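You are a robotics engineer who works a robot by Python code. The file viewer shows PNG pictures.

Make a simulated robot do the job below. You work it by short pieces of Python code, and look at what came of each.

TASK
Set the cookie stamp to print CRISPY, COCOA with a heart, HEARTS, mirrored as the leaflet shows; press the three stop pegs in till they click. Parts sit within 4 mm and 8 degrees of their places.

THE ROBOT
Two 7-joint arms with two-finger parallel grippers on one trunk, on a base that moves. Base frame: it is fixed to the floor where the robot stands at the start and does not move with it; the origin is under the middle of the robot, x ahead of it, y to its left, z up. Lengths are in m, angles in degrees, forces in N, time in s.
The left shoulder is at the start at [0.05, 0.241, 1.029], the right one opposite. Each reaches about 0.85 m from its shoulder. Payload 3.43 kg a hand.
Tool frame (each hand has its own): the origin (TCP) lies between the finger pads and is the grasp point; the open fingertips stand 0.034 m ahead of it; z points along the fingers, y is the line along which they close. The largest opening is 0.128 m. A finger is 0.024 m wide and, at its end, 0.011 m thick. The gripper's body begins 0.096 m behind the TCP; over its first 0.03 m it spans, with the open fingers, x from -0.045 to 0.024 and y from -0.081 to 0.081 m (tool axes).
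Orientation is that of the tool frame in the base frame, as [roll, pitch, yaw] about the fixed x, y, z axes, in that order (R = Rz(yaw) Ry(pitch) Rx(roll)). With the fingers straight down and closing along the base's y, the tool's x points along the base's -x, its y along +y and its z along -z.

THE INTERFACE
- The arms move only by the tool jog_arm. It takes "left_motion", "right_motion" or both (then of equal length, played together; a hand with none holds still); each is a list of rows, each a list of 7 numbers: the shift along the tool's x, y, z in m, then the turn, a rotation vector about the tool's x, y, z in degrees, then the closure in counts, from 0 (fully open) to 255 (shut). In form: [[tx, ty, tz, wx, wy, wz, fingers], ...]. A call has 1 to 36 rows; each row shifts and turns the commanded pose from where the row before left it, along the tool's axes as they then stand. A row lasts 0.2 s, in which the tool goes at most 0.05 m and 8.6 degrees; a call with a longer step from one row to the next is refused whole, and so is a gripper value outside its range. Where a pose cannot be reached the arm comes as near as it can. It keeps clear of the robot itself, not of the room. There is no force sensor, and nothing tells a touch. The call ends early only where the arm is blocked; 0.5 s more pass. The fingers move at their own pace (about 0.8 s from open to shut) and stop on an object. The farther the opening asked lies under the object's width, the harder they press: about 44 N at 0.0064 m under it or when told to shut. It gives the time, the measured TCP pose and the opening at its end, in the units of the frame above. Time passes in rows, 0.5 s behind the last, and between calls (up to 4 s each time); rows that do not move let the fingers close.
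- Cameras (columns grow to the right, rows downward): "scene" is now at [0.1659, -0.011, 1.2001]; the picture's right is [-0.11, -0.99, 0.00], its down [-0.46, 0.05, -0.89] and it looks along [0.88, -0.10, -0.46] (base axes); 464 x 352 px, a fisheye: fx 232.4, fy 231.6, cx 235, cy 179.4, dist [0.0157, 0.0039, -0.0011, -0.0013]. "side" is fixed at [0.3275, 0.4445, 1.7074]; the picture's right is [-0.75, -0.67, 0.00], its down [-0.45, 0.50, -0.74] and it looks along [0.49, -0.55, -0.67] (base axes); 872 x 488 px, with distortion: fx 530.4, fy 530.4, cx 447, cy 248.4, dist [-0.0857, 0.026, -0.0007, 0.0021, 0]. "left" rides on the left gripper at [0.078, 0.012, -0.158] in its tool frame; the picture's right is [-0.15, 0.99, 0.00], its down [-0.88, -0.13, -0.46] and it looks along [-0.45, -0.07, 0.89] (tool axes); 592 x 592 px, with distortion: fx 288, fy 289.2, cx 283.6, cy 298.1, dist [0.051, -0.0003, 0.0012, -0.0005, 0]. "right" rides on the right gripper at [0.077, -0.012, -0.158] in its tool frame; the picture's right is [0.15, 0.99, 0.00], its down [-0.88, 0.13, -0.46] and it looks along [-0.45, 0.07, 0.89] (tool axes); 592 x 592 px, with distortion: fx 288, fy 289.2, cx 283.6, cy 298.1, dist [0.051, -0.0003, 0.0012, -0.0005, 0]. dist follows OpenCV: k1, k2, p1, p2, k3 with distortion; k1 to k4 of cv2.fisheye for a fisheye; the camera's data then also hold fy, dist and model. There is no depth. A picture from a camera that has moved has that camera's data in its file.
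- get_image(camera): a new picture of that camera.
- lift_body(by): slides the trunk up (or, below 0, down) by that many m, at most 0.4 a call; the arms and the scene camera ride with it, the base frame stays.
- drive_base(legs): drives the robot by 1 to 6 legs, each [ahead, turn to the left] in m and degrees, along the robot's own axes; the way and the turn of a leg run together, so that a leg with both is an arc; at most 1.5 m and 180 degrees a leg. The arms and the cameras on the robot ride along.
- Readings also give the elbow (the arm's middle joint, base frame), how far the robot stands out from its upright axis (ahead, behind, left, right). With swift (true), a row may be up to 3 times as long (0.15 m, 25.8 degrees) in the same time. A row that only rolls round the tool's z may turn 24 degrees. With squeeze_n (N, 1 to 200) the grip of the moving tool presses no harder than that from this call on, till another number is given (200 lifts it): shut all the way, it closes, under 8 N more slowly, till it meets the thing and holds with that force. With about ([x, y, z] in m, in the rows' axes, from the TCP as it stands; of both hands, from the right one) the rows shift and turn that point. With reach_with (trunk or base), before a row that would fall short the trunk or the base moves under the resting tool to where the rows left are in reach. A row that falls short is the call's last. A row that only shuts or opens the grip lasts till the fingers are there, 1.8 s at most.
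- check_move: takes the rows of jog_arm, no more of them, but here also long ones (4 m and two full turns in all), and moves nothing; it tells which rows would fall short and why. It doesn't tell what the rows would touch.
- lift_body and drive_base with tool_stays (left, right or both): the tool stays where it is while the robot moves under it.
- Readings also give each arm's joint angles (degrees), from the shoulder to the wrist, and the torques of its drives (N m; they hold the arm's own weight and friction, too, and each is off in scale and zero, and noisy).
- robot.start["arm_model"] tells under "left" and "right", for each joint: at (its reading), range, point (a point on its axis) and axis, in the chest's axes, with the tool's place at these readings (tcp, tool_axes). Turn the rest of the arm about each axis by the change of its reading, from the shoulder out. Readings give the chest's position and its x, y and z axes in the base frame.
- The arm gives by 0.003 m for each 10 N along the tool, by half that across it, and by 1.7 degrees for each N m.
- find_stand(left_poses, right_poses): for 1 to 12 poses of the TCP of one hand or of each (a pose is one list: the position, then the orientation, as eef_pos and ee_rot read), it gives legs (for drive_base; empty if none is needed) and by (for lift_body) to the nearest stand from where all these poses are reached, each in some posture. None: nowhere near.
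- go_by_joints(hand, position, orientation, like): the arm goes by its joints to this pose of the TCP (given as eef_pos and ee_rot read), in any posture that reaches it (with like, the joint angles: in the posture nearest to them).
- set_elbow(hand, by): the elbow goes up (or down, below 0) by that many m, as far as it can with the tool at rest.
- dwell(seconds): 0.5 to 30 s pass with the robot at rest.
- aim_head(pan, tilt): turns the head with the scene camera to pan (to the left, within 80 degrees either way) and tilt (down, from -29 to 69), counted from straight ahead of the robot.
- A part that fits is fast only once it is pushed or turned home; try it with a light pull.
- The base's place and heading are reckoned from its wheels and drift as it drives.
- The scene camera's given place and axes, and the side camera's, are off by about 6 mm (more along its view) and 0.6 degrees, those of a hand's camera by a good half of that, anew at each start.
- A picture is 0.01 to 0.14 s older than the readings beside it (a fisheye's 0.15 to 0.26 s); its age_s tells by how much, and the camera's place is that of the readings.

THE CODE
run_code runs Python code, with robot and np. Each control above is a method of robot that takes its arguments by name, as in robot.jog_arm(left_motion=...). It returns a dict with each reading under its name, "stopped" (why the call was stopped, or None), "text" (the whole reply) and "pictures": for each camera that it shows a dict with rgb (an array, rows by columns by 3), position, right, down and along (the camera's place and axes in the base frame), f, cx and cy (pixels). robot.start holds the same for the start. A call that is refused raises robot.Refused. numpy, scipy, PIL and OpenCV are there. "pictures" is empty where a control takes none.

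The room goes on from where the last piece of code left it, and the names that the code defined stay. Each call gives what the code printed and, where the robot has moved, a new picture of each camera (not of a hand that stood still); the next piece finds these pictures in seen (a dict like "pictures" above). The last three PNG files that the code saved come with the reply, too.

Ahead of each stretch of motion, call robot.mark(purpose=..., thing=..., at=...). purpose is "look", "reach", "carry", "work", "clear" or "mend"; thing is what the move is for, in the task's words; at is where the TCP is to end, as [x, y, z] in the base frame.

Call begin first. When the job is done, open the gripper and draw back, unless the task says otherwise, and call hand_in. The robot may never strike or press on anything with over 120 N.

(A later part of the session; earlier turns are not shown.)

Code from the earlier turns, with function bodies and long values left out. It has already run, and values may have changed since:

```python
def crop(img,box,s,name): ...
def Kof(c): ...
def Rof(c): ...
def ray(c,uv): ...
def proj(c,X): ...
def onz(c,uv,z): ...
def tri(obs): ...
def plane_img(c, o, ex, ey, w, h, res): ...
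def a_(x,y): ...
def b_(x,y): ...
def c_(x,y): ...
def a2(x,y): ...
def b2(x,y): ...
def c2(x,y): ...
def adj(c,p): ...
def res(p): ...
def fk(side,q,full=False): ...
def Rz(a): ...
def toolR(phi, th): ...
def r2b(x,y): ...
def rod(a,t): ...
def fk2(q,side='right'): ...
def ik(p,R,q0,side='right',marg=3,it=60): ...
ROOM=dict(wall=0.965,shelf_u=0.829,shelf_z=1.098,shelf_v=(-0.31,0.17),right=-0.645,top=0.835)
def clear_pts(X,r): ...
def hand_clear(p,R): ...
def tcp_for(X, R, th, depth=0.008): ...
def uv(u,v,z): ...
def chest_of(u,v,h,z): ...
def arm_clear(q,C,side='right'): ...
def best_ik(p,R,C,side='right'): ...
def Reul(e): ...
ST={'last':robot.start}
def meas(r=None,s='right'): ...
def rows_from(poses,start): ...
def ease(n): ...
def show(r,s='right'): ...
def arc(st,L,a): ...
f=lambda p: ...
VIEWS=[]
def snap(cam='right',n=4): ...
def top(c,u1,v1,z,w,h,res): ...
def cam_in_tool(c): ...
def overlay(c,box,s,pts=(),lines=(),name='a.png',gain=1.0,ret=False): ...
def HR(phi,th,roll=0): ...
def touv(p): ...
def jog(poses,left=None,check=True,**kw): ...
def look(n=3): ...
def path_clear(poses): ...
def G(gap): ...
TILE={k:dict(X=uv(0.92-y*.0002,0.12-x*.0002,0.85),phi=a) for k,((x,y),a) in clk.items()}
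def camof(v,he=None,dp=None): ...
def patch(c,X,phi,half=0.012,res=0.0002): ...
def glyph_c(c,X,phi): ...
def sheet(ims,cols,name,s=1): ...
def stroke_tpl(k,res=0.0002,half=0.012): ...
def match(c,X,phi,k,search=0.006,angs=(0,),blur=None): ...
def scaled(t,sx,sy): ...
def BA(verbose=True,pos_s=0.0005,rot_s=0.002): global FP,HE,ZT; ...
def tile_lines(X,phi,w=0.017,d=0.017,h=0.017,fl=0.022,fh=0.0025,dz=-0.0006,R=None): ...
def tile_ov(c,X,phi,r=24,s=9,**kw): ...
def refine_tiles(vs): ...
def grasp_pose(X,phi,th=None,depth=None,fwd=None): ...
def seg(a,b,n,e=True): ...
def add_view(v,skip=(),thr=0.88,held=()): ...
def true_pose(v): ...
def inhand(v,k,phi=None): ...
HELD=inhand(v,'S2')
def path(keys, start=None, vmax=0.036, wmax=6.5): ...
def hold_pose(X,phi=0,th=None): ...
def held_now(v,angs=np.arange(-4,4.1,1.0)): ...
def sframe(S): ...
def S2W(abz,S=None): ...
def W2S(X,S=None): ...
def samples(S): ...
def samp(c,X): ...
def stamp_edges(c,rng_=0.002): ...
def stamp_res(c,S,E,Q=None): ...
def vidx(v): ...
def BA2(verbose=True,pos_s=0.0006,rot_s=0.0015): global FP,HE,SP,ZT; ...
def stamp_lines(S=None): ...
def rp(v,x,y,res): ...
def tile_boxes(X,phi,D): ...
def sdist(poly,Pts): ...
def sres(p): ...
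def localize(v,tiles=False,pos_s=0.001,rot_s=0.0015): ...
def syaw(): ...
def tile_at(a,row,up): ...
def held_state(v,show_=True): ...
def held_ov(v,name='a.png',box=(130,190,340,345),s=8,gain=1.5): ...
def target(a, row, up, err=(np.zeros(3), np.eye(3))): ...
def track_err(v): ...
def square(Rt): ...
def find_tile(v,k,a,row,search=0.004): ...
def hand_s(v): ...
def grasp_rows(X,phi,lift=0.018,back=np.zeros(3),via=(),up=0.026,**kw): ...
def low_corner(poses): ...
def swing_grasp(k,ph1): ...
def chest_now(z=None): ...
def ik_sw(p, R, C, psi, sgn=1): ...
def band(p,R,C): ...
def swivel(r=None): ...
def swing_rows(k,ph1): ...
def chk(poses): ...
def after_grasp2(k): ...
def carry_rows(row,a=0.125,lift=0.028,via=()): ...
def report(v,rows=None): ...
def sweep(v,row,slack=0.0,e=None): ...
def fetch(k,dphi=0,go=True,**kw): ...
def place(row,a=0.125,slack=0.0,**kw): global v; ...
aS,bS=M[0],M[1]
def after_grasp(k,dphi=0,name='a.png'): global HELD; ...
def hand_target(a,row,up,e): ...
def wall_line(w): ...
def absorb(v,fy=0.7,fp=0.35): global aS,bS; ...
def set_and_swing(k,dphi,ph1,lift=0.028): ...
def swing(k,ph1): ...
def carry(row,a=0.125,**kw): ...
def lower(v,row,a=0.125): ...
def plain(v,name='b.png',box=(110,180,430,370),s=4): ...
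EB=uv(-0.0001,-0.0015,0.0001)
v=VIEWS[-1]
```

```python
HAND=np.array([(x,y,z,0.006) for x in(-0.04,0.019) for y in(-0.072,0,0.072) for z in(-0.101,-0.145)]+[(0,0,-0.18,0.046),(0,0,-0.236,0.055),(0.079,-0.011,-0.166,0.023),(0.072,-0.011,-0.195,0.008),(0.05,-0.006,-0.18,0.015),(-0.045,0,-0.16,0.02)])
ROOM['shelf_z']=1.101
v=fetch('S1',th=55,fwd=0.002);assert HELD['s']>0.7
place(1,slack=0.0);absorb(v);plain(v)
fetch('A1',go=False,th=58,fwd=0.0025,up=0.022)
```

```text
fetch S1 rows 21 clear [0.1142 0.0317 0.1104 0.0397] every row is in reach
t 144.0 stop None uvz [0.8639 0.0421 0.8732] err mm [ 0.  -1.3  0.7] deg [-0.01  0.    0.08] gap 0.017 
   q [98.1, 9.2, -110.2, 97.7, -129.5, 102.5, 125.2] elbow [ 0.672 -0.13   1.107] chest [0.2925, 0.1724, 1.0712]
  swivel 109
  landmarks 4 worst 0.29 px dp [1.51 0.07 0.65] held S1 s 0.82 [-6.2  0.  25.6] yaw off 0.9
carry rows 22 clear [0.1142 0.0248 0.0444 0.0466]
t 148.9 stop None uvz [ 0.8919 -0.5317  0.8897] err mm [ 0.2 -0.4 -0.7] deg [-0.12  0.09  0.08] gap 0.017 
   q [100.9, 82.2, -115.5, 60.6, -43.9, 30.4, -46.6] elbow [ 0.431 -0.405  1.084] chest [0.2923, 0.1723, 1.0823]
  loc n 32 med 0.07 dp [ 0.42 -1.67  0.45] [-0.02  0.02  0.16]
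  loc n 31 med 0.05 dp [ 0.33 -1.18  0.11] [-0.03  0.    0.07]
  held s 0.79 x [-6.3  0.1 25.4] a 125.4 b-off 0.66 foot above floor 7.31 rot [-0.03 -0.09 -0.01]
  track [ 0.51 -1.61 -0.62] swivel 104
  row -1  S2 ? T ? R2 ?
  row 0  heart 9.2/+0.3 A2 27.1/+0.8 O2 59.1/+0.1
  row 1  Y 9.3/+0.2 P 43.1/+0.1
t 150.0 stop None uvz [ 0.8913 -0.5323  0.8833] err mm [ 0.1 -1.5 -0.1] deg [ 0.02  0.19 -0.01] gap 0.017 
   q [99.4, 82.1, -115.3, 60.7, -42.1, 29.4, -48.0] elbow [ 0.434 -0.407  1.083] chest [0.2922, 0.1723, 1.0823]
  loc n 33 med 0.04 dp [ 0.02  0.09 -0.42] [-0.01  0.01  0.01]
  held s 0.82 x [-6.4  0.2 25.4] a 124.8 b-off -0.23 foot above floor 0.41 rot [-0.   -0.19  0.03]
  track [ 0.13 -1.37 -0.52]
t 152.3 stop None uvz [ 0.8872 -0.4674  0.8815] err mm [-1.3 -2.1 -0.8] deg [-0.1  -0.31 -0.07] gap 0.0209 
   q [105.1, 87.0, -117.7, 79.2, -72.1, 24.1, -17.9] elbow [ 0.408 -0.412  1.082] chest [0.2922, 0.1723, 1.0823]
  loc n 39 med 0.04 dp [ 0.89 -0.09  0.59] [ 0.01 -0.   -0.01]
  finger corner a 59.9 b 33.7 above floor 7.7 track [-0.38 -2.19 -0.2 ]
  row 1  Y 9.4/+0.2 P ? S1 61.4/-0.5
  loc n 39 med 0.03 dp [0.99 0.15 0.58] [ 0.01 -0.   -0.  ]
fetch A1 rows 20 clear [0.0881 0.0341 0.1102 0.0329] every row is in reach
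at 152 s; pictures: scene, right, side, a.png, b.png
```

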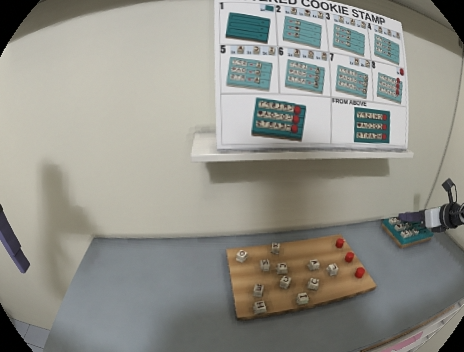

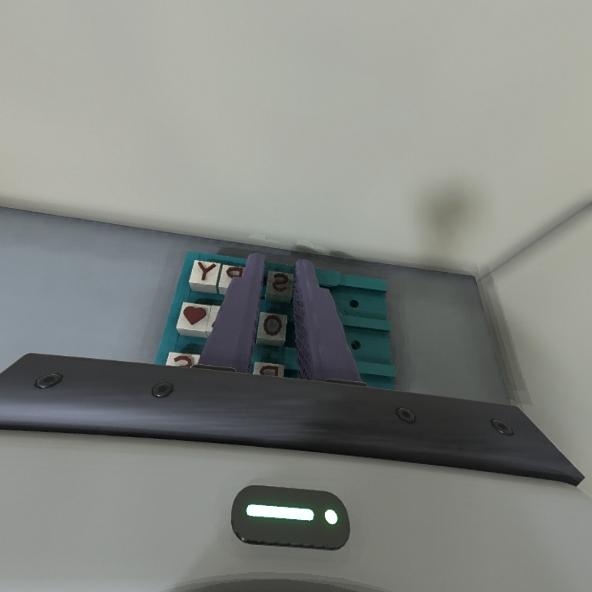

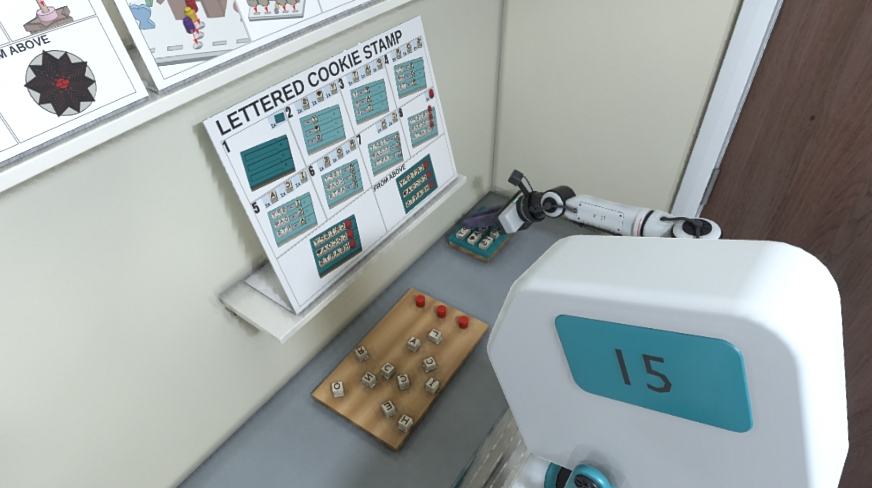

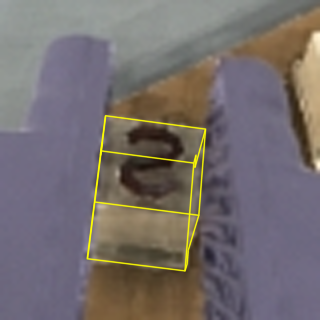

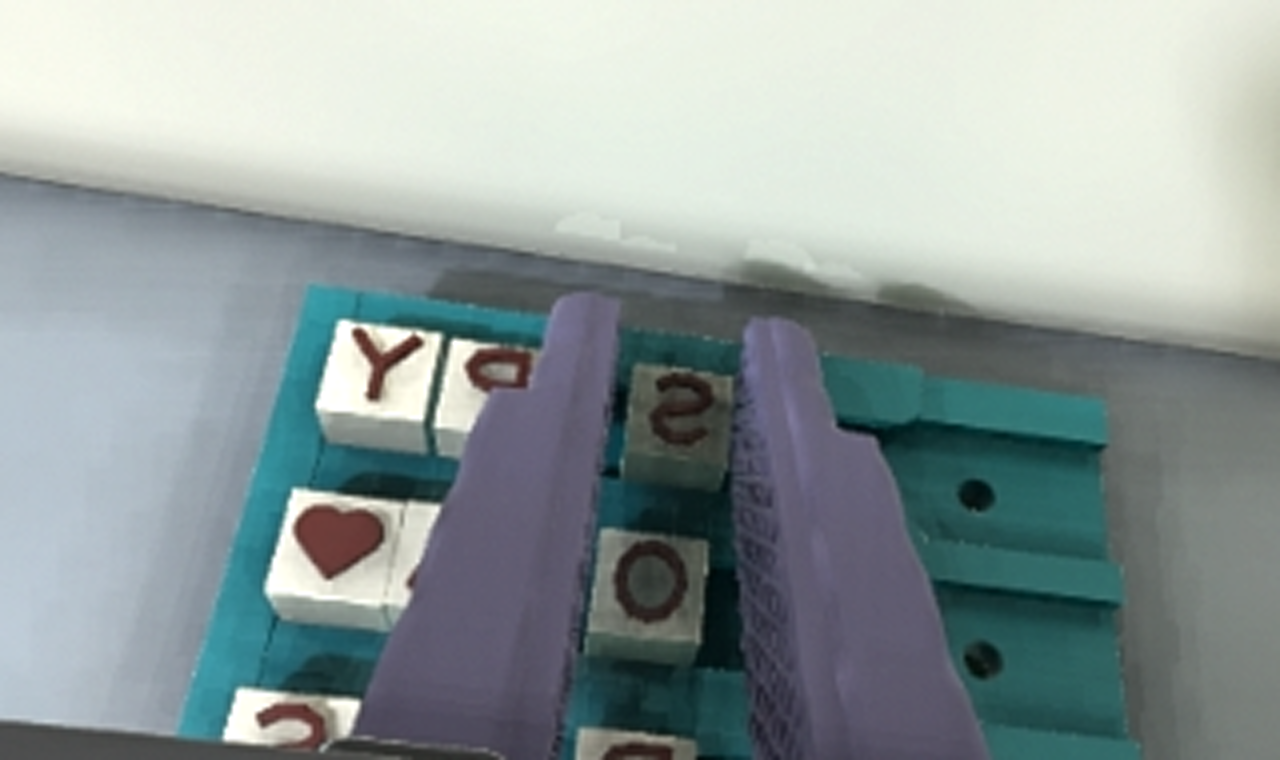

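```python
v=fetch('A1',th=57,fwd=0.002,up=0.022);assert HELD['s']>0.7
place(-1,slack=-0.0003);absorb(v);plain(v)
for k,d in(('C1',0),('C2',0),('C3',-90)): fetch(k,d,go=False,**(dict(th=57,fwd=0.002,up=0.022) if k=='C1' else {}))
```

```text
fetch A1 rows 20 clear [0.0879 0.0321 0.1102 0.0351] every row is in reach
t 157.6 stop None uvz [ 0.809  -0.0747  0.8722] err mm [ 2.4 -1.1  0.5] deg [-0.06 -0.2  -0.09] gap 0.0171 
   q [106.8, 4.0, -129.1, 81.4, -89.8, 108.5, 153.6] elbow [ 0.665 -0.105  1.156] chest [0.2929, 0.1731, 1.0771]
  swivel 130
  landmarks 2 worst 0.09 px dp [ 0.59 -0.52  0.67] held A1 s 0.82 [-5.3 -0.  26.5] yaw off 0.5
carry rows 20 clear [0.0879 0.0273 0.0443 0.0418]
t 162.0 stop None uvz [ 0.8222 -0.5316  0.8892] err mm [-1.4 -0.2 -0.4] deg [-0.1 -0.4 -0. ] gap 0.0171 
   q [114.6, 97.7, -121.7, 75.6, -58.0, 31.8, -40.8] elbow [ 0.351 -0.413  1.065] chest [0.2914, 0.1721, 1.0802]
  loc n 57 med 0.08 dp [ 0.83 -1.08 -0.4 ] [-0.06  0.03  0.08]
  loc n 57 med 0.08 dp [ 1.01 -1.2  -0.4 ] [-0.05  0.03  0.06]
  held s 0.84 x [-5.6 -0.1 26.1] a 124.8 b-off -1.13 foot above floor 6.90 rot [-0.1   0.44  0.01]
  track [-0.42 -1.35 -0.85] swivel 94
  row -1  S2 9.3/+0.4 T 27.6/+0.3 R2 60.0/+0.2
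  row 0  heart 9.4/+0.1 A2 27.0/+0.5 O2 59.1/-0.0
  row 1  Y 9.4/+0.1 P 28.2/-0.3 S1 59.7/-0.4
t 163.0 stop None uvz [ 0.8255 -0.5314  0.8831] err mm [1.  0.3 0.3] deg [-0.17 -0.1  -0.02] gap 0.0171 
   q [114.3, 97.1, -123.1, 75.0, -55.8, 30.6, -42.5] elbow [ 0.356 -0.416  1.062] chest [0.2914, 0.1721, 1.0802]
  loc n 53 med 0.08 dp [-0.86 -1.3  -0.72] [-0.01  0.15  0.08]
  held s 0.86 x [-5.6 -0.1 26.2] a 124.7 b-off 0.49 foot above floor 0.55 rot [-0.11  0.25 -0.06]
  track [ 0.13 -1.03 -0.43]
t 164.7 stop None uvz [ 0.8216 -0.4856  0.8807] err mm [-0.3 -2.  -0.9] deg [-0.27 -0.1  -0.02] gap 0.021 
   q [109.6, 100.8, -117.4, 88.0, -73.3, 27.1, -24.1] elbow [ 0.337 -0.413  1.057] chest [0.2912, 0.1714, 1.0787]
  loc n 60 med 0.09 dp [-0.02  0.17  0.24] [-0.03  0.08  0.13]
  finger corner a 77.5 b -32.3 above floor 7.3 track [-0.3  -1.87 -0.64]
  row -1  S2 9.3/+0.2 T 27.7/+0.1 R2 ? A1 78.9/+0.2
  loc n 60 med 0.09 dp [0.05 0.29 0.24] [-0.03  0.08  0.11]
fetch C1 rows 20 clear [0.083  0.0322 0.0919 0.0352] every row is in reach
fetch C2 rows 21 clear [0.2116 0.0996 0.0919 0.0463] every row is in reach
fetch C3 rows 19 clear [0.2116 0.1082 0.0919 0.0462] right hand would fall short: row 11, 12, 13, 14, 15 (row 11: joint 4 at its end (1 is at the shoulder); short by 0.022 m and 1.0 degrees; another posture of the arm reaches the last pose; with reach_with the robot looks for a place from which the rows are in reach)
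at 165 s; pictures: scene, right, side, a.png, b.png
```

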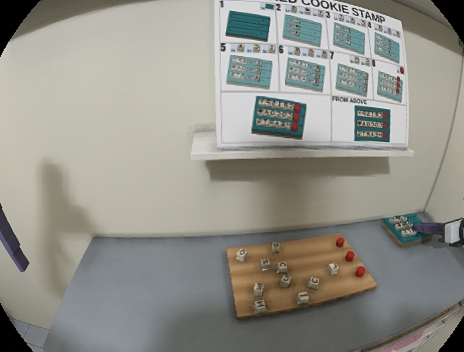

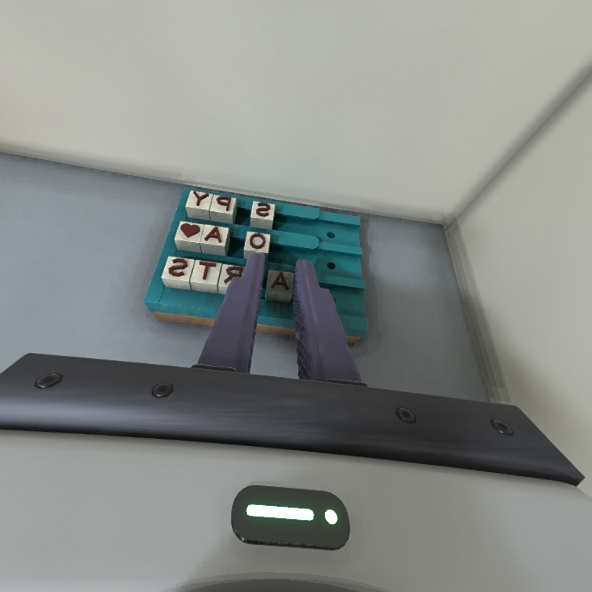

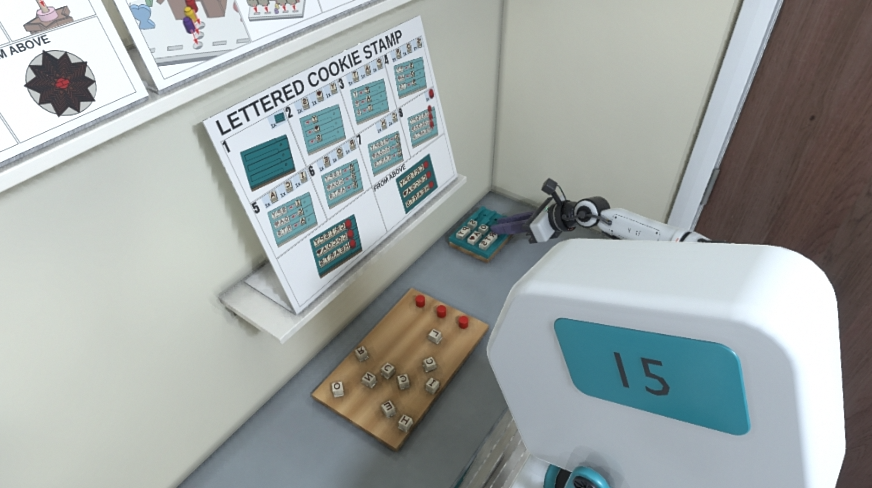

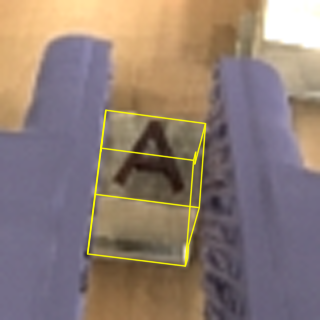

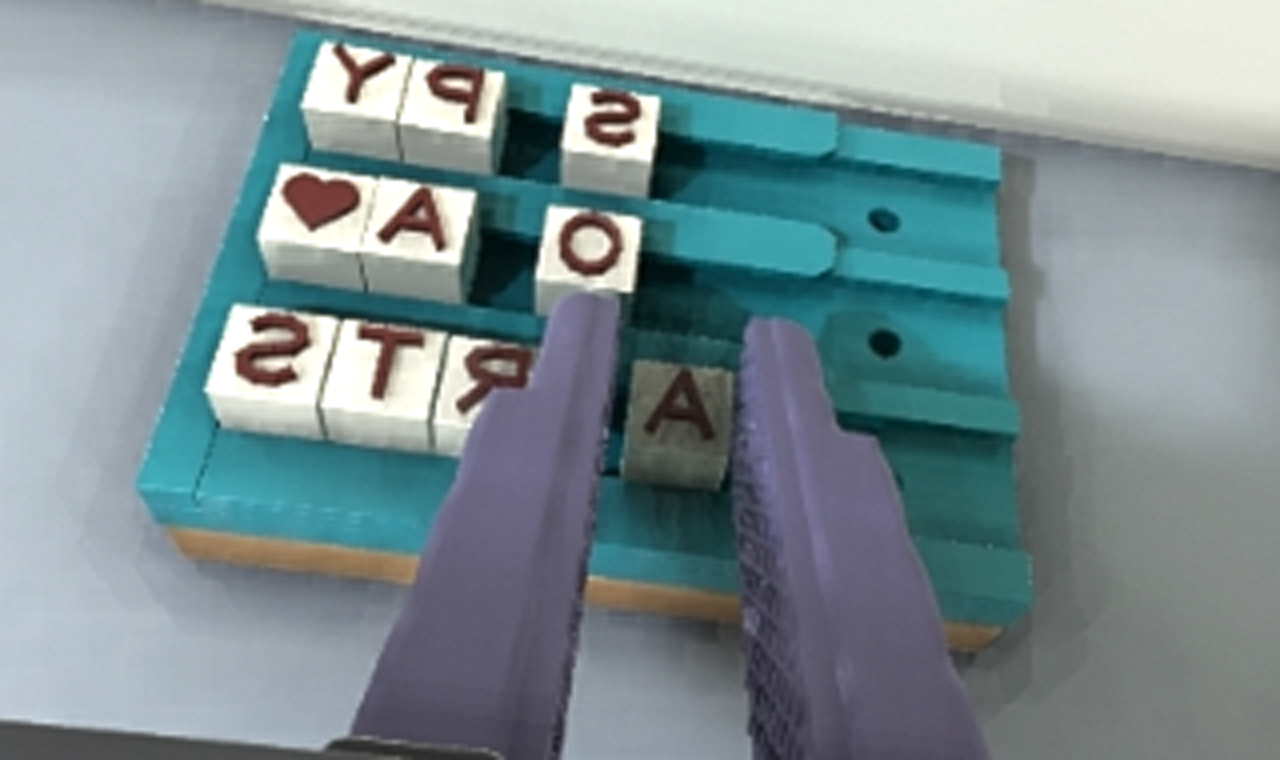

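```python
v=fetch('C2',th=46,fwd=0.0005);assert HELD['s']>0.7
place(0,slack=-0.0003);absorb(v);plain(v)
fetch('I',go=False)
```

```text
fetch C2 rows 21 clear [0.2053 0.0938 0.0919 0.0511] every row is in reach
t 170.1 stop None uvz [ 0.7599 -0.0026  0.8766] err mm [ 1.8 -0.8  1.1] deg [-0.07 -0.4   0.07] gap 0.0171 
   q [110.8, 15.8, -116.8, 121.5, -111.5, 98.4, 143.1] elbow [ 0.653 -0.167  1.176] chest [0.2912, 0.1715, 1.0789]
  swivel 118
  landmarks 7 worst 0.21 px dp [0.58 0.25 0.01] held C2 s 0.89 [-5.4 -0.  26.2] yaw off 0.6
carry rows 21 clear [0.1453 0.0453 0.0449 0.0658]
t 174.6 stop None uvz [ 0.8616 -0.5306  0.8922] err mm [ 0.4  0.6 -0.7] deg [-0.54 -0.44  0.23] gap 0.017 
   q [110.4, 84.4, -118.1, 63.6, -63.5, 42.3, -30.7] elbow [ 0.419 -0.412  1.09 ] chest [0.2927, 0.1722, 1.0811]
  loc n 51 med 0.07 dp [-0.46 -1.86  0.88] [ 0.01 -0.03  0.04]
  loc n 51 med 0.07 dp [-0.48 -1.91  0.86] [ 0.   -0.03  0.14]
  held s 0.78 x [-5.6  0.1 26.1] a 125.1 b-off -0.39 foot above floor 7.98 rot [-0.21  0.4  -0.53]
  track [-0.1  -1.31  0.19] swivel 98
  row -1  S2 9.3/+0.5 T 27.7/+0.6 R2 46.5/+0.4 A1 78.6/+0.6
  row 0  heart 9.3/+0.3 A2 27.1/+0.8 O2 59.1/+0.1
  row 1  Y 9.4/+0.2 P 28.3/-0.1 S1 59.7/-0.2
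t 175.7 stop None uvz [ 0.8612 -0.5331  0.8855] err mm [-0.3 -1.9  0.3] deg [-0.2  -0.24 -0.1 ] gap 0.017 
   q [108.9, 84.1, -118.2, 63.1, -61.3, 41.3, -32.7] elbow [ 0.425 -0.408  1.088] chest [0.2926, 0.1723, 1.0811]
  loc n 46 med 0.06 dp [ 0.17  0.83 -0.11] [-0.   -0.02  0.08]
  held s 0.81 x [-5.6  0.  26. ] a 124.7 b-off -0.09 foot above floor 0.36 rot [-0.21  0.22  0.01]
  track [-0.1  -1.04  0.19]
t 178.1 stop None uvz [ 0.8604 -0.4853  0.886 ] err mm [-0.5 -2.1  1. ] deg [-0.28 -0.14  0.18] gap 0.0259 
   q [110.4, 88.0, -116.9, 76.7, -75.8, 39.4, -16.9] elbow [ 0.404 -0.414  1.084] chest [0.2926, 0.1722, 1.0811]
  loc n 50 med 0.08 dp [-0.28 -0.59 -0.66] [-0.   -0.01  0.14]
  finger corner a 78.3 b 0.4 above floor 8.0 track [-0.83 -2.64  0.39]
  row 0  heart 9.1/+0.3 A2 26.9/+0.6 O2 ? C2 79.6/-0.2
  loc n 50 med 0.08 dp [-0.04 -0.2  -0.65] [ 0.   -0.01  0.13]
fetch I rows 21 clear [0.1456 0.07   0.0922 0.0462] every row is in reach
at 178 s; pictures: scene, right, side, a.png, b.png
```

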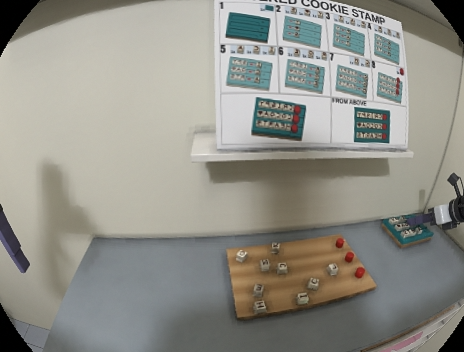

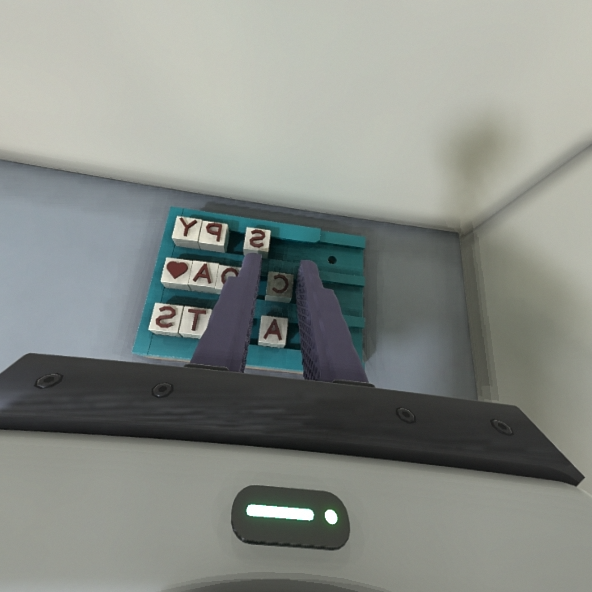

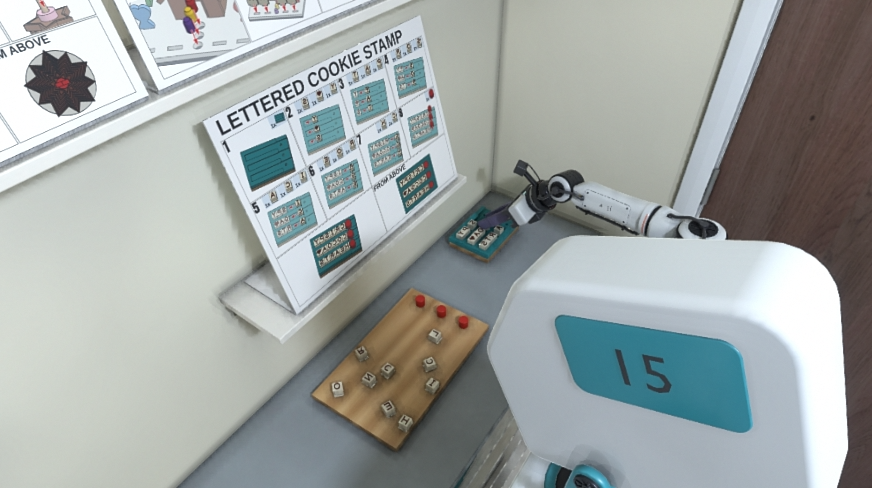

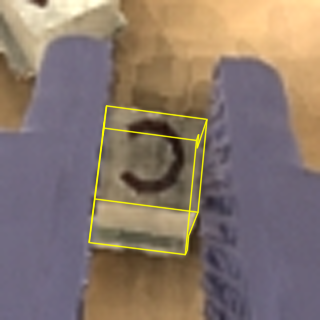

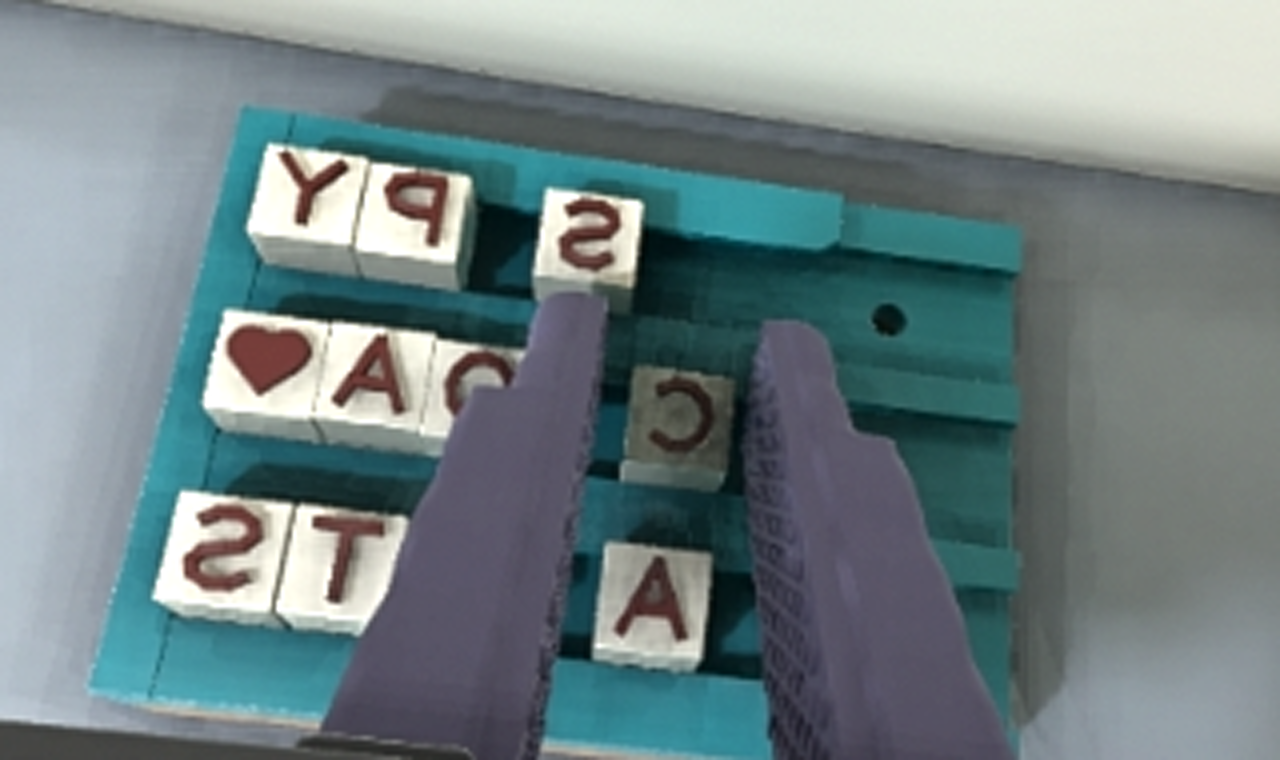

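```python
absorb(v,0.5,0.3)
v=fetch('I',back=0.0015*aS);assert HELD['s']>0.7
place(1,slack=-0.0003);absorb(v);plain(v)
fetch('E',go=False,th=42,fwd=0.0)
```

```text
loc n 50 med 0.07 dp [ 0.1   0.02 -0.64] [ 0.   -0.01  0.14]
fetch I rows 21 clear [0.1456 0.07   0.092  0.0462] every row is in reach
t 183.7 stop None uvz [ 0.7207 -0.0556  0.8735] err mm [ 1.2 -1.9 -0.1] deg [0.   0.2  0.39] gap 0.017 
   q [108.5, 73.1, -122.6, 109.2, -35.7, 52.5, -80.3] elbow [ 0.477 -0.395  1.102] chest [0.2927, 0.1719, 1.0779]
  swivel 103
  landmarks 6 worst 0.20 px dp [0.98 1.06 0.65] held I s 0.90 [-5.6  0.1 26.4] yaw off 0.4
carry rows 20 clear [0.1337 0.0694 0.0455 0.0532]
t 188.1 stop None uvz [ 0.8903 -0.5323  0.8914] err mm [-1.9 -2.2  0.2] deg [-0.22 -0.11  0.09] gap 0.017 
   q [106.9, 81.1, -120.1, 60.1, -49.4, 33.8, -40.8] elbow [ 0.436 -0.407  1.087] chest [0.292, 0.173, 1.0779]
  loc n 30 med 0.06 dp [1.52 1.28 0.23] [-0.01  0.    0.1 ]
  loc n 30 med 0.06 dp [1.61 1.07 0.23] [-0.01  0.    0.09]
  held s 0.81 x [-5.6  0.2 26.4] a 124.5 b-off -0.31 foot above floor 8.26 rot [-0.07  0.12 -0.13]
  track [-0.26 -1.11  0.4 ] swivel 103
  row -1  S2 ? T ? R2 ? A1 ?
  row 0  heart 9.2/+0.2 A2 27.1/+0.7 O2 45.2/-0.2 C2 77.8/+0.0
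  row 1  Y 9.4/+0.2 P 28.4/-0.0 S1 59.9/-0.2
t 189.1 stop None uvz [ 0.8918 -0.5322  0.8845] err mm [-0.6 -1.6  1.1] deg [-0.13 -0.11  0.03] gap 0.017 
   q [105.1, 80.8, -119.8, 59.4, -47.2, 33.0, -42.8] elbow [ 0.439 -0.406  1.081] chest [0.292, 0.1731, 1.0779]
  loc n 31 med 0.05 dp [ 0.07 -0.14 -0.42] [-0.02  0.    0.07]
  held s 0.84 x [-5.6  0.2 26.4] a 125.6 b-off -0.31 foot above floor 0.71 rot [-0.08  0.12 -0.05]
  track [-0.52 -1.74  0.68]
t 191.2 stop None uvz [ 0.8922 -0.4834  0.8821] err mm [ 1.1 -1.2 -0.6] deg [-0.27 -0.01 -0.1 ] gap 0.0213 
   q [109.9, 84.4, -122.0, 73.5, -66.5, 28.5, -23.0] elbow [ 0.421 -0.411  1.084] chest [0.2921, 0.1731, 1.0779]
  loc n 26 med 0.04 dp [ 0.16 -0.6   0.59] [-0.   -0.    0.01]
  finger corner a 77.2 b 35.8 above floor 7.4 track [ 1.22 -1.8   0.02]
  row 1  Y 9.4/+0.2 P 28.4/-0.3 S1 ? I 78.7/+0.7
  loc n 26 med 0.04 dp [-0.28 -0.49  0.57] [-0.01  0.    0.03]
fetch E rows 23 clear [0.1347 0.0401 0.0932 0.0607] every row is in reach
at 191 s; pictures: scene, right, side, a.png, b.png
```

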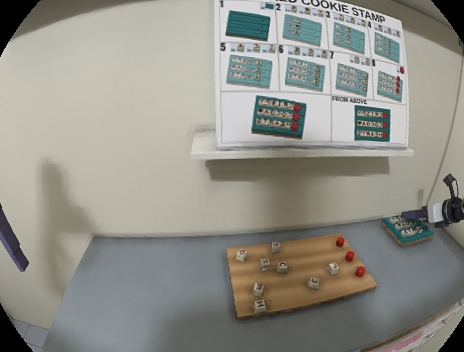

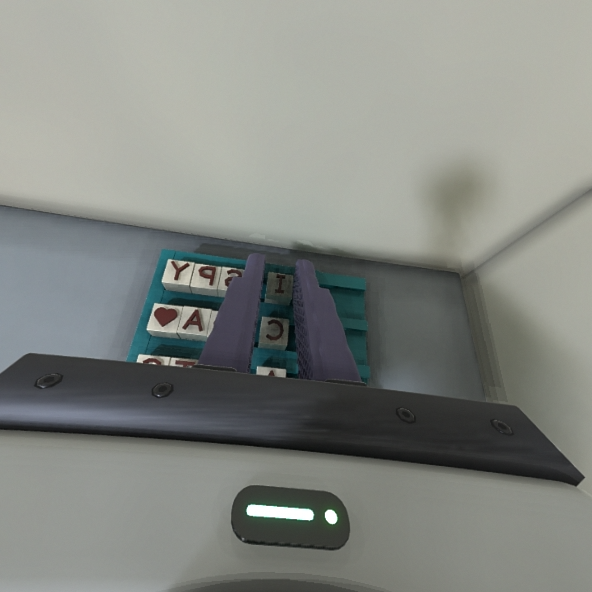

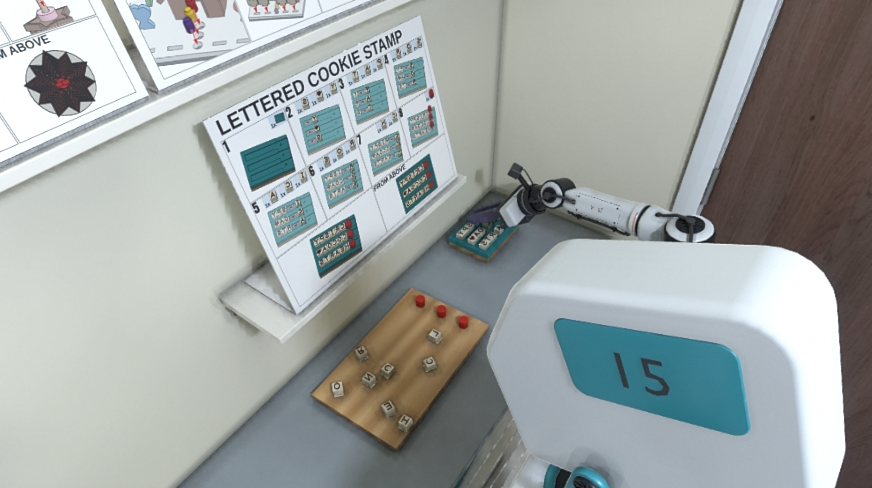

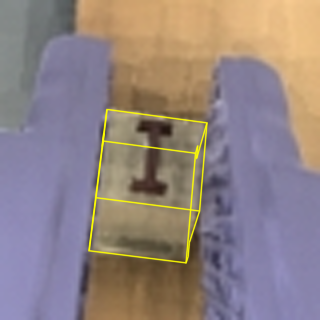

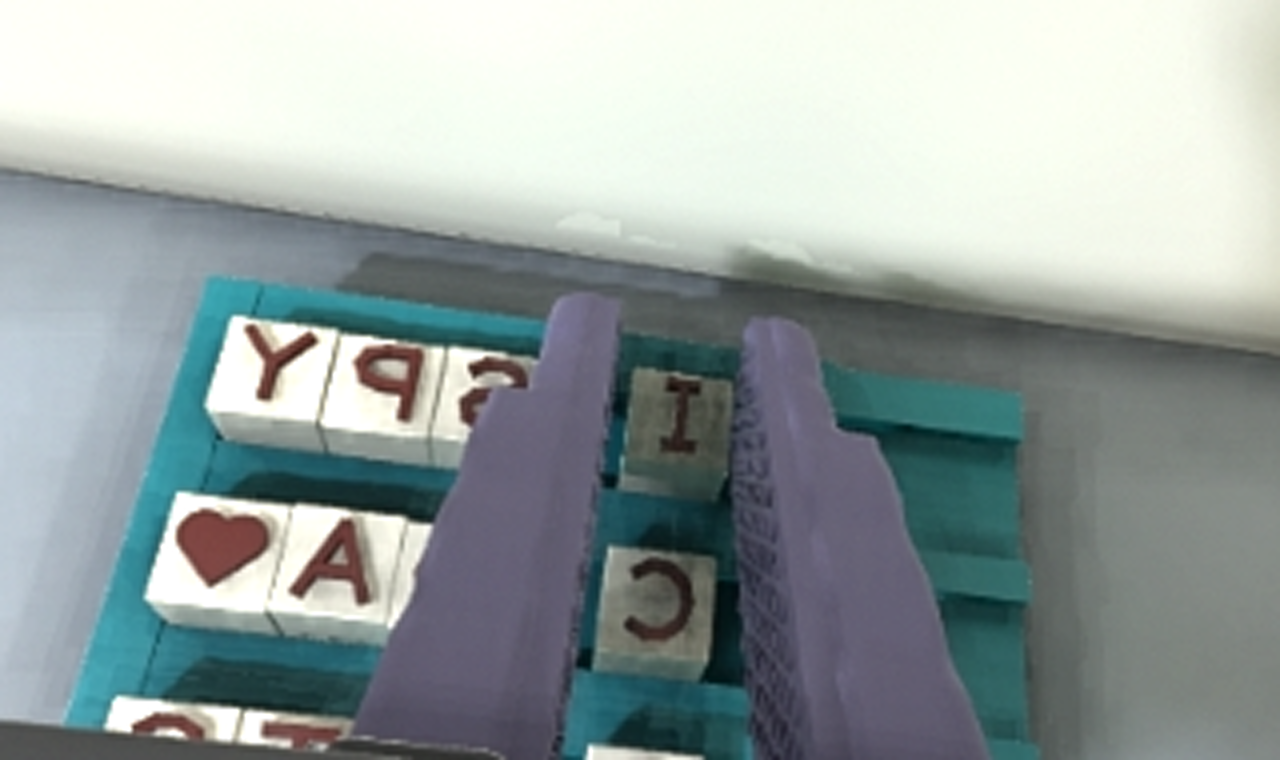

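```python
v=fetch('E',th=42,fwd=0.0,back=0.0015*aS);assert HELD['s']>0.7
place(-1,slack=-0.0005);absorb(v);plain(v)
fetch('O1',go=False,th=55,fwd=0.002)
```

```text
fetch E rows 23 clear [0.1347 0.0401 0.093  0.0607] every row is in reach
t 197.0 stop None uvz [0.7459 0.0551 0.8776] err mm [ 2.1 -0.8  1.2] deg [-0.3   0.1   0.22] gap 0.0169 
   q [104.2, 15.5, -107.2, 123.9, -117.2, 99.9, 132.2] elbow [ 0.661 -0.163  1.143] chest [0.2919, 0.1715, 1.0757]
  swivel 108
  landmarks 6 worst 0.07 px dp [ 0.35 -0.4  -0.48] held E s 0.85 [-5.9  0.8 25.4] yaw off 2.4
carry rows 23 clear [0.1652 0.0568 0.0455 0.0735]
t 202.1 stop None uvz [ 0.8301 -0.5324  0.8943] err mm [-0.5 -2.2  0.9] deg [-0.05 -0.1   0.06] gap 0.0169 
   q [109.5, 89.1, -111.3, 68.3, -71.5, 49.6, -26.8] elbow [ 0.397 -0.412  1.077] chest [0.2921, 0.1727, 1.0762]
  loc n 54 med 0.06 dp [-0.22 -0.02 -1.03] [-0.01  0.01  0.07]
  loc n 54 med 0.06 dp [-0.01  0.2  -1.01] [-0.    0.01  0.05]
  held s 0.81 x [-5.8  0.7 25.4] a 125.6 b-off -0.53 foot above floor 7.73 rot [-0.    0.11  0.  ]
  track [-0.49 -1.98 -0.15] swivel 92
  row -1  S2 9.4/+0.4 T 27.8/+0.5 R2 46.7/+0.3 A1 78.8/+0.5
  row 0  heart 9.2/+0.1 A2 27.1/+0.6 O2 45.2/-0.2 C2 77.8/-0.0
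  row 1  Y 9.4/+0.2 P 28.2/-0.2 S1 45.8/+0.1 I 78.1/+0.8
t 203.2 stop None uvz [ 0.8304 -0.5319  0.8858] err mm [-0.5 -2.2 -0.2] deg [-0.03 -0.1   0.03] gap 0.0169 
   q [108.5, 89.0, -111.8, 68.3, -70.7, 48.2, -27.2] elbow [ 0.397 -0.414  1.076] chest [0.2921, 0.1727, 1.0762]
  loc n 51 med 0.06 dp [0.66 0.63 0.31] [-0.01 -0.04  0.03]
  held s 0.82 x [-5.9  0.7 25.4] a 124.8 b-off 0.49 foot above floor 0.56 rot [-0.01  0.06 -0.02]
  track [ 0.13 -1.62  0.07]
t 204.9 stop None uvz [ 0.8285 -0.5021  0.8869] err mm [-1.8 -1.8  1. ] deg [-0.16 -0.1  -0.04] gap 0.0214 
   q [108.4, 91.4, -110.3, 76.8, -77.7, 47.5, -18.8] elbow [ 0.385 -0.415  1.073] chest [0.2921, 0.1728, 1.0762]
  loc n 56 med 0.06 dp [ 1.21 -0.11 -0.36] [-0.   -0.01  0.03]
  finger corner a 95.0 b -32.5 above floor 8.3 track [-0.58 -1.87  0.61]
  row -1  S2 9.4/+0.5 T 27.3/+0.5 R2 45.7/+0.2 A1 ? E 97.0/-0.0
  loc n 56 med 0.06 dp [ 1.37  0.02 -0.36] [-0.   -0.01  0.03]
fetch O1 rows 23 clear [0.1266 0.0375 0.0752 0.0397] every row is in reach
at 205 s; pictures: scene, right, side, a.png, b.png
```

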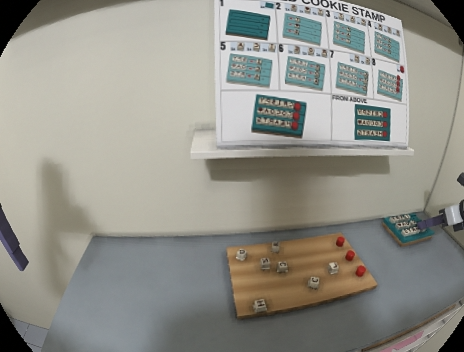

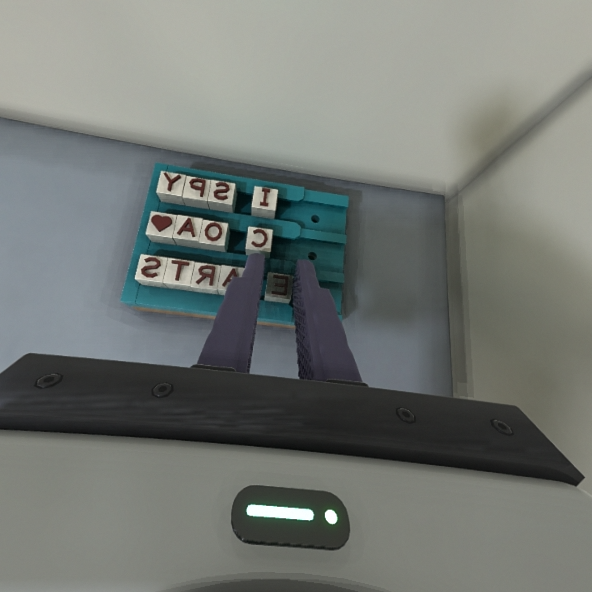

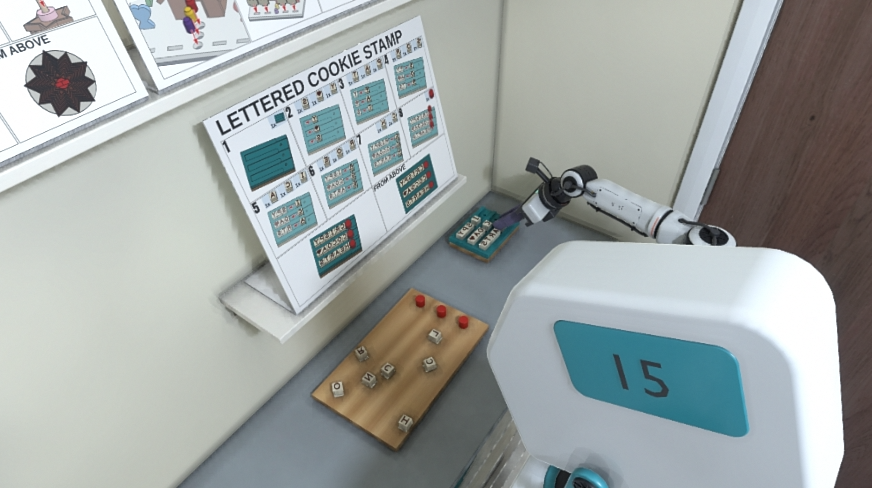

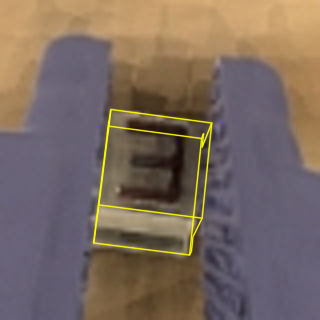

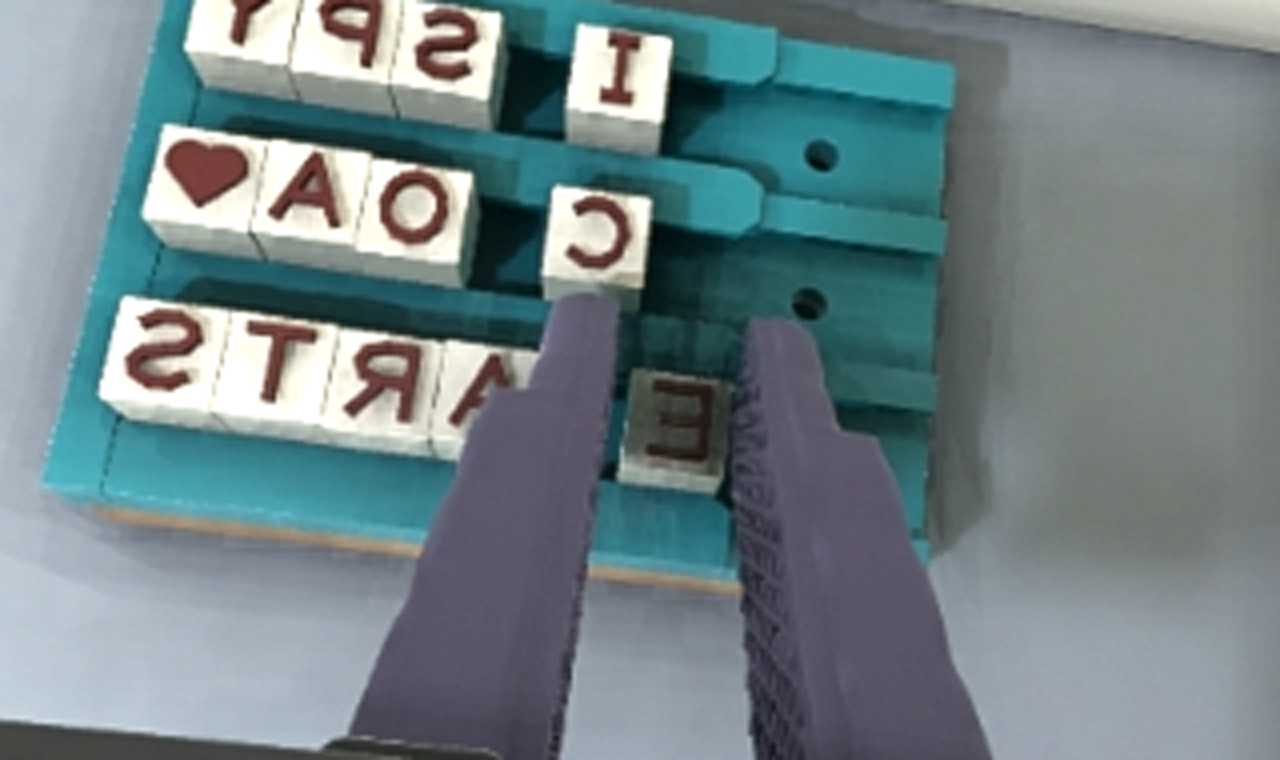

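```python
TILE['O1']['phi']=-39.5
v=fetch('O1',th=55,fwd=0.002,back=0.0015*aS);assert HELD['s']>0.7
place(0,slack=-0.0003);absorb(v);plain(v)
for th in(52,56,58): fetch('R1',90,go=False,th=th,fwd=0.002,up=0.022)
```

```text
fetch O1 rows 23 clear [0.122  0.0371 0.075  0.0397] every row is in reach
t 210.4 stop None uvz [0.8496 0.085  0.8716] err mm [ 1.9 -0.7 -0.9] deg [-0.29  0.    0.34] gap 0.0172 
   q [103.7, -3.8, -117.3, 88.8, -115.9, 99.9, 133.4] elbow [ 0.668 -0.06   1.139] chest [0.2917, 0.1723, 1.0748]
  swivel 120
  landmarks 4 worst 0.08 px dp [ 1.6  -0.01 -0.07] held O1 s 0.84 [-5.4  0.1 24.5] yaw off 4.4
carry rows 23 clear [0.122  0.0376 0.0454 0.0467]
t 215.4 stop None uvz [ 0.8556 -0.5326  0.8901] err mm [-4.  -2.4  0.9] deg [-0.3  -0.1   0.14] gap 0.0172 
   q [109.6, 90.1, -119.3, 69.3, -54.5, 31.9, -39.9] elbow [ 0.391 -0.41   1.071] chest [0.2918, 0.1722, 1.0749]
  loc n 45 med 0.05 dp [ 1.49  0.74 -0.38] [-0.01  0.    0.1 ]
  loc n 44 med 0.05 dp [ 2.35  0.81 -0.41] [-0.01  0.    0.13]
  held s 0.79 x [-5.6  0.  24.2] a 125.1 b-off -2.77 foot above floor 8.41 rot [-0.07  0.1  -0.23]
  track [-1.66 -1.56  0.54] swivel 98
  row -1  S2 9.3/+0.4 T 27.2/+0.5 R2 45.6/+0.3 A1 63.1/+0.5 E ?
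  row 0  heart 9.2/+0.1 A2 27.0/+0.5 O2 45.1/-0.3 C2 77.7/-0.1
  row 1  Y 9.5/+0.2 P 28.2/-0.3 S1 45.7/+0.0 I 78.0/+0.7
t 216.5 stop None uvz [ 0.8607 -0.5305  0.8817] err mm [-1.4 -0.3  0.5] deg [-0.3  -0.1   0.21] gap 0.0172 
   q [108.3, 89.0, -120.1, 68.3, -51.4, 30.5, -42.0] elbow [ 0.397 -0.414  1.072] chest [0.2917, 0.1722, 1.0749]
  loc n 42 med 0.07 dp [ 0.67 -1.01  0.57] [-0.03 -0.02  0.11]
  held s 0.81 x [-5.6  0.1 24.2] a 124.9 b-off 0.63 foot above floor 1.00 rot [-0.03  0.08 -0.26]
  track [-0.68 -1.35  1.08]
t 218.2 stop None uvz [ 0.8558 -0.5013  0.8819] err mm [-1.9 -1.1  0.4] deg [-0.32 -0.1   0.16] gap 0.0229 
   q [108.2, 92.4, -117.9, 77.9, -65.2, 28.2, -28.8] elbow [ 0.379 -0.413  1.066] chest [0.2917, 0.1723, 1.0749]
  loc n 34 med 0.07 dp [ 1.97 -0.75  0.04] [-0.02 -0.02  0.08]
  finger corner a 95.4 b 1.6 above floor 7.6 track [ 0.07 -1.88  0.45]
  row 0  heart 9.2/+0.2 A2 27.0/+0.7 O2 45.2/+0.1 C2 ? O1 96.6/-0.4
  loc n 34 med 0.07 dp [ 1.9  -0.61  0.04] [-0.03 -0.02  0.11]
fetch R1 rows 20 clear [0.0429 0.0116 0.0751 0.0462] every row is in reach
fetch R1 rows 20 clear [0.0454 0.0255 0.0751 0.0374] every row is in reach
fetch R1 rows 20 clear [0.0467 0.0297 0.0751 0.0329] every row is in reach
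at 218 s; pictures: scene, right, side, a.png, b.png
```

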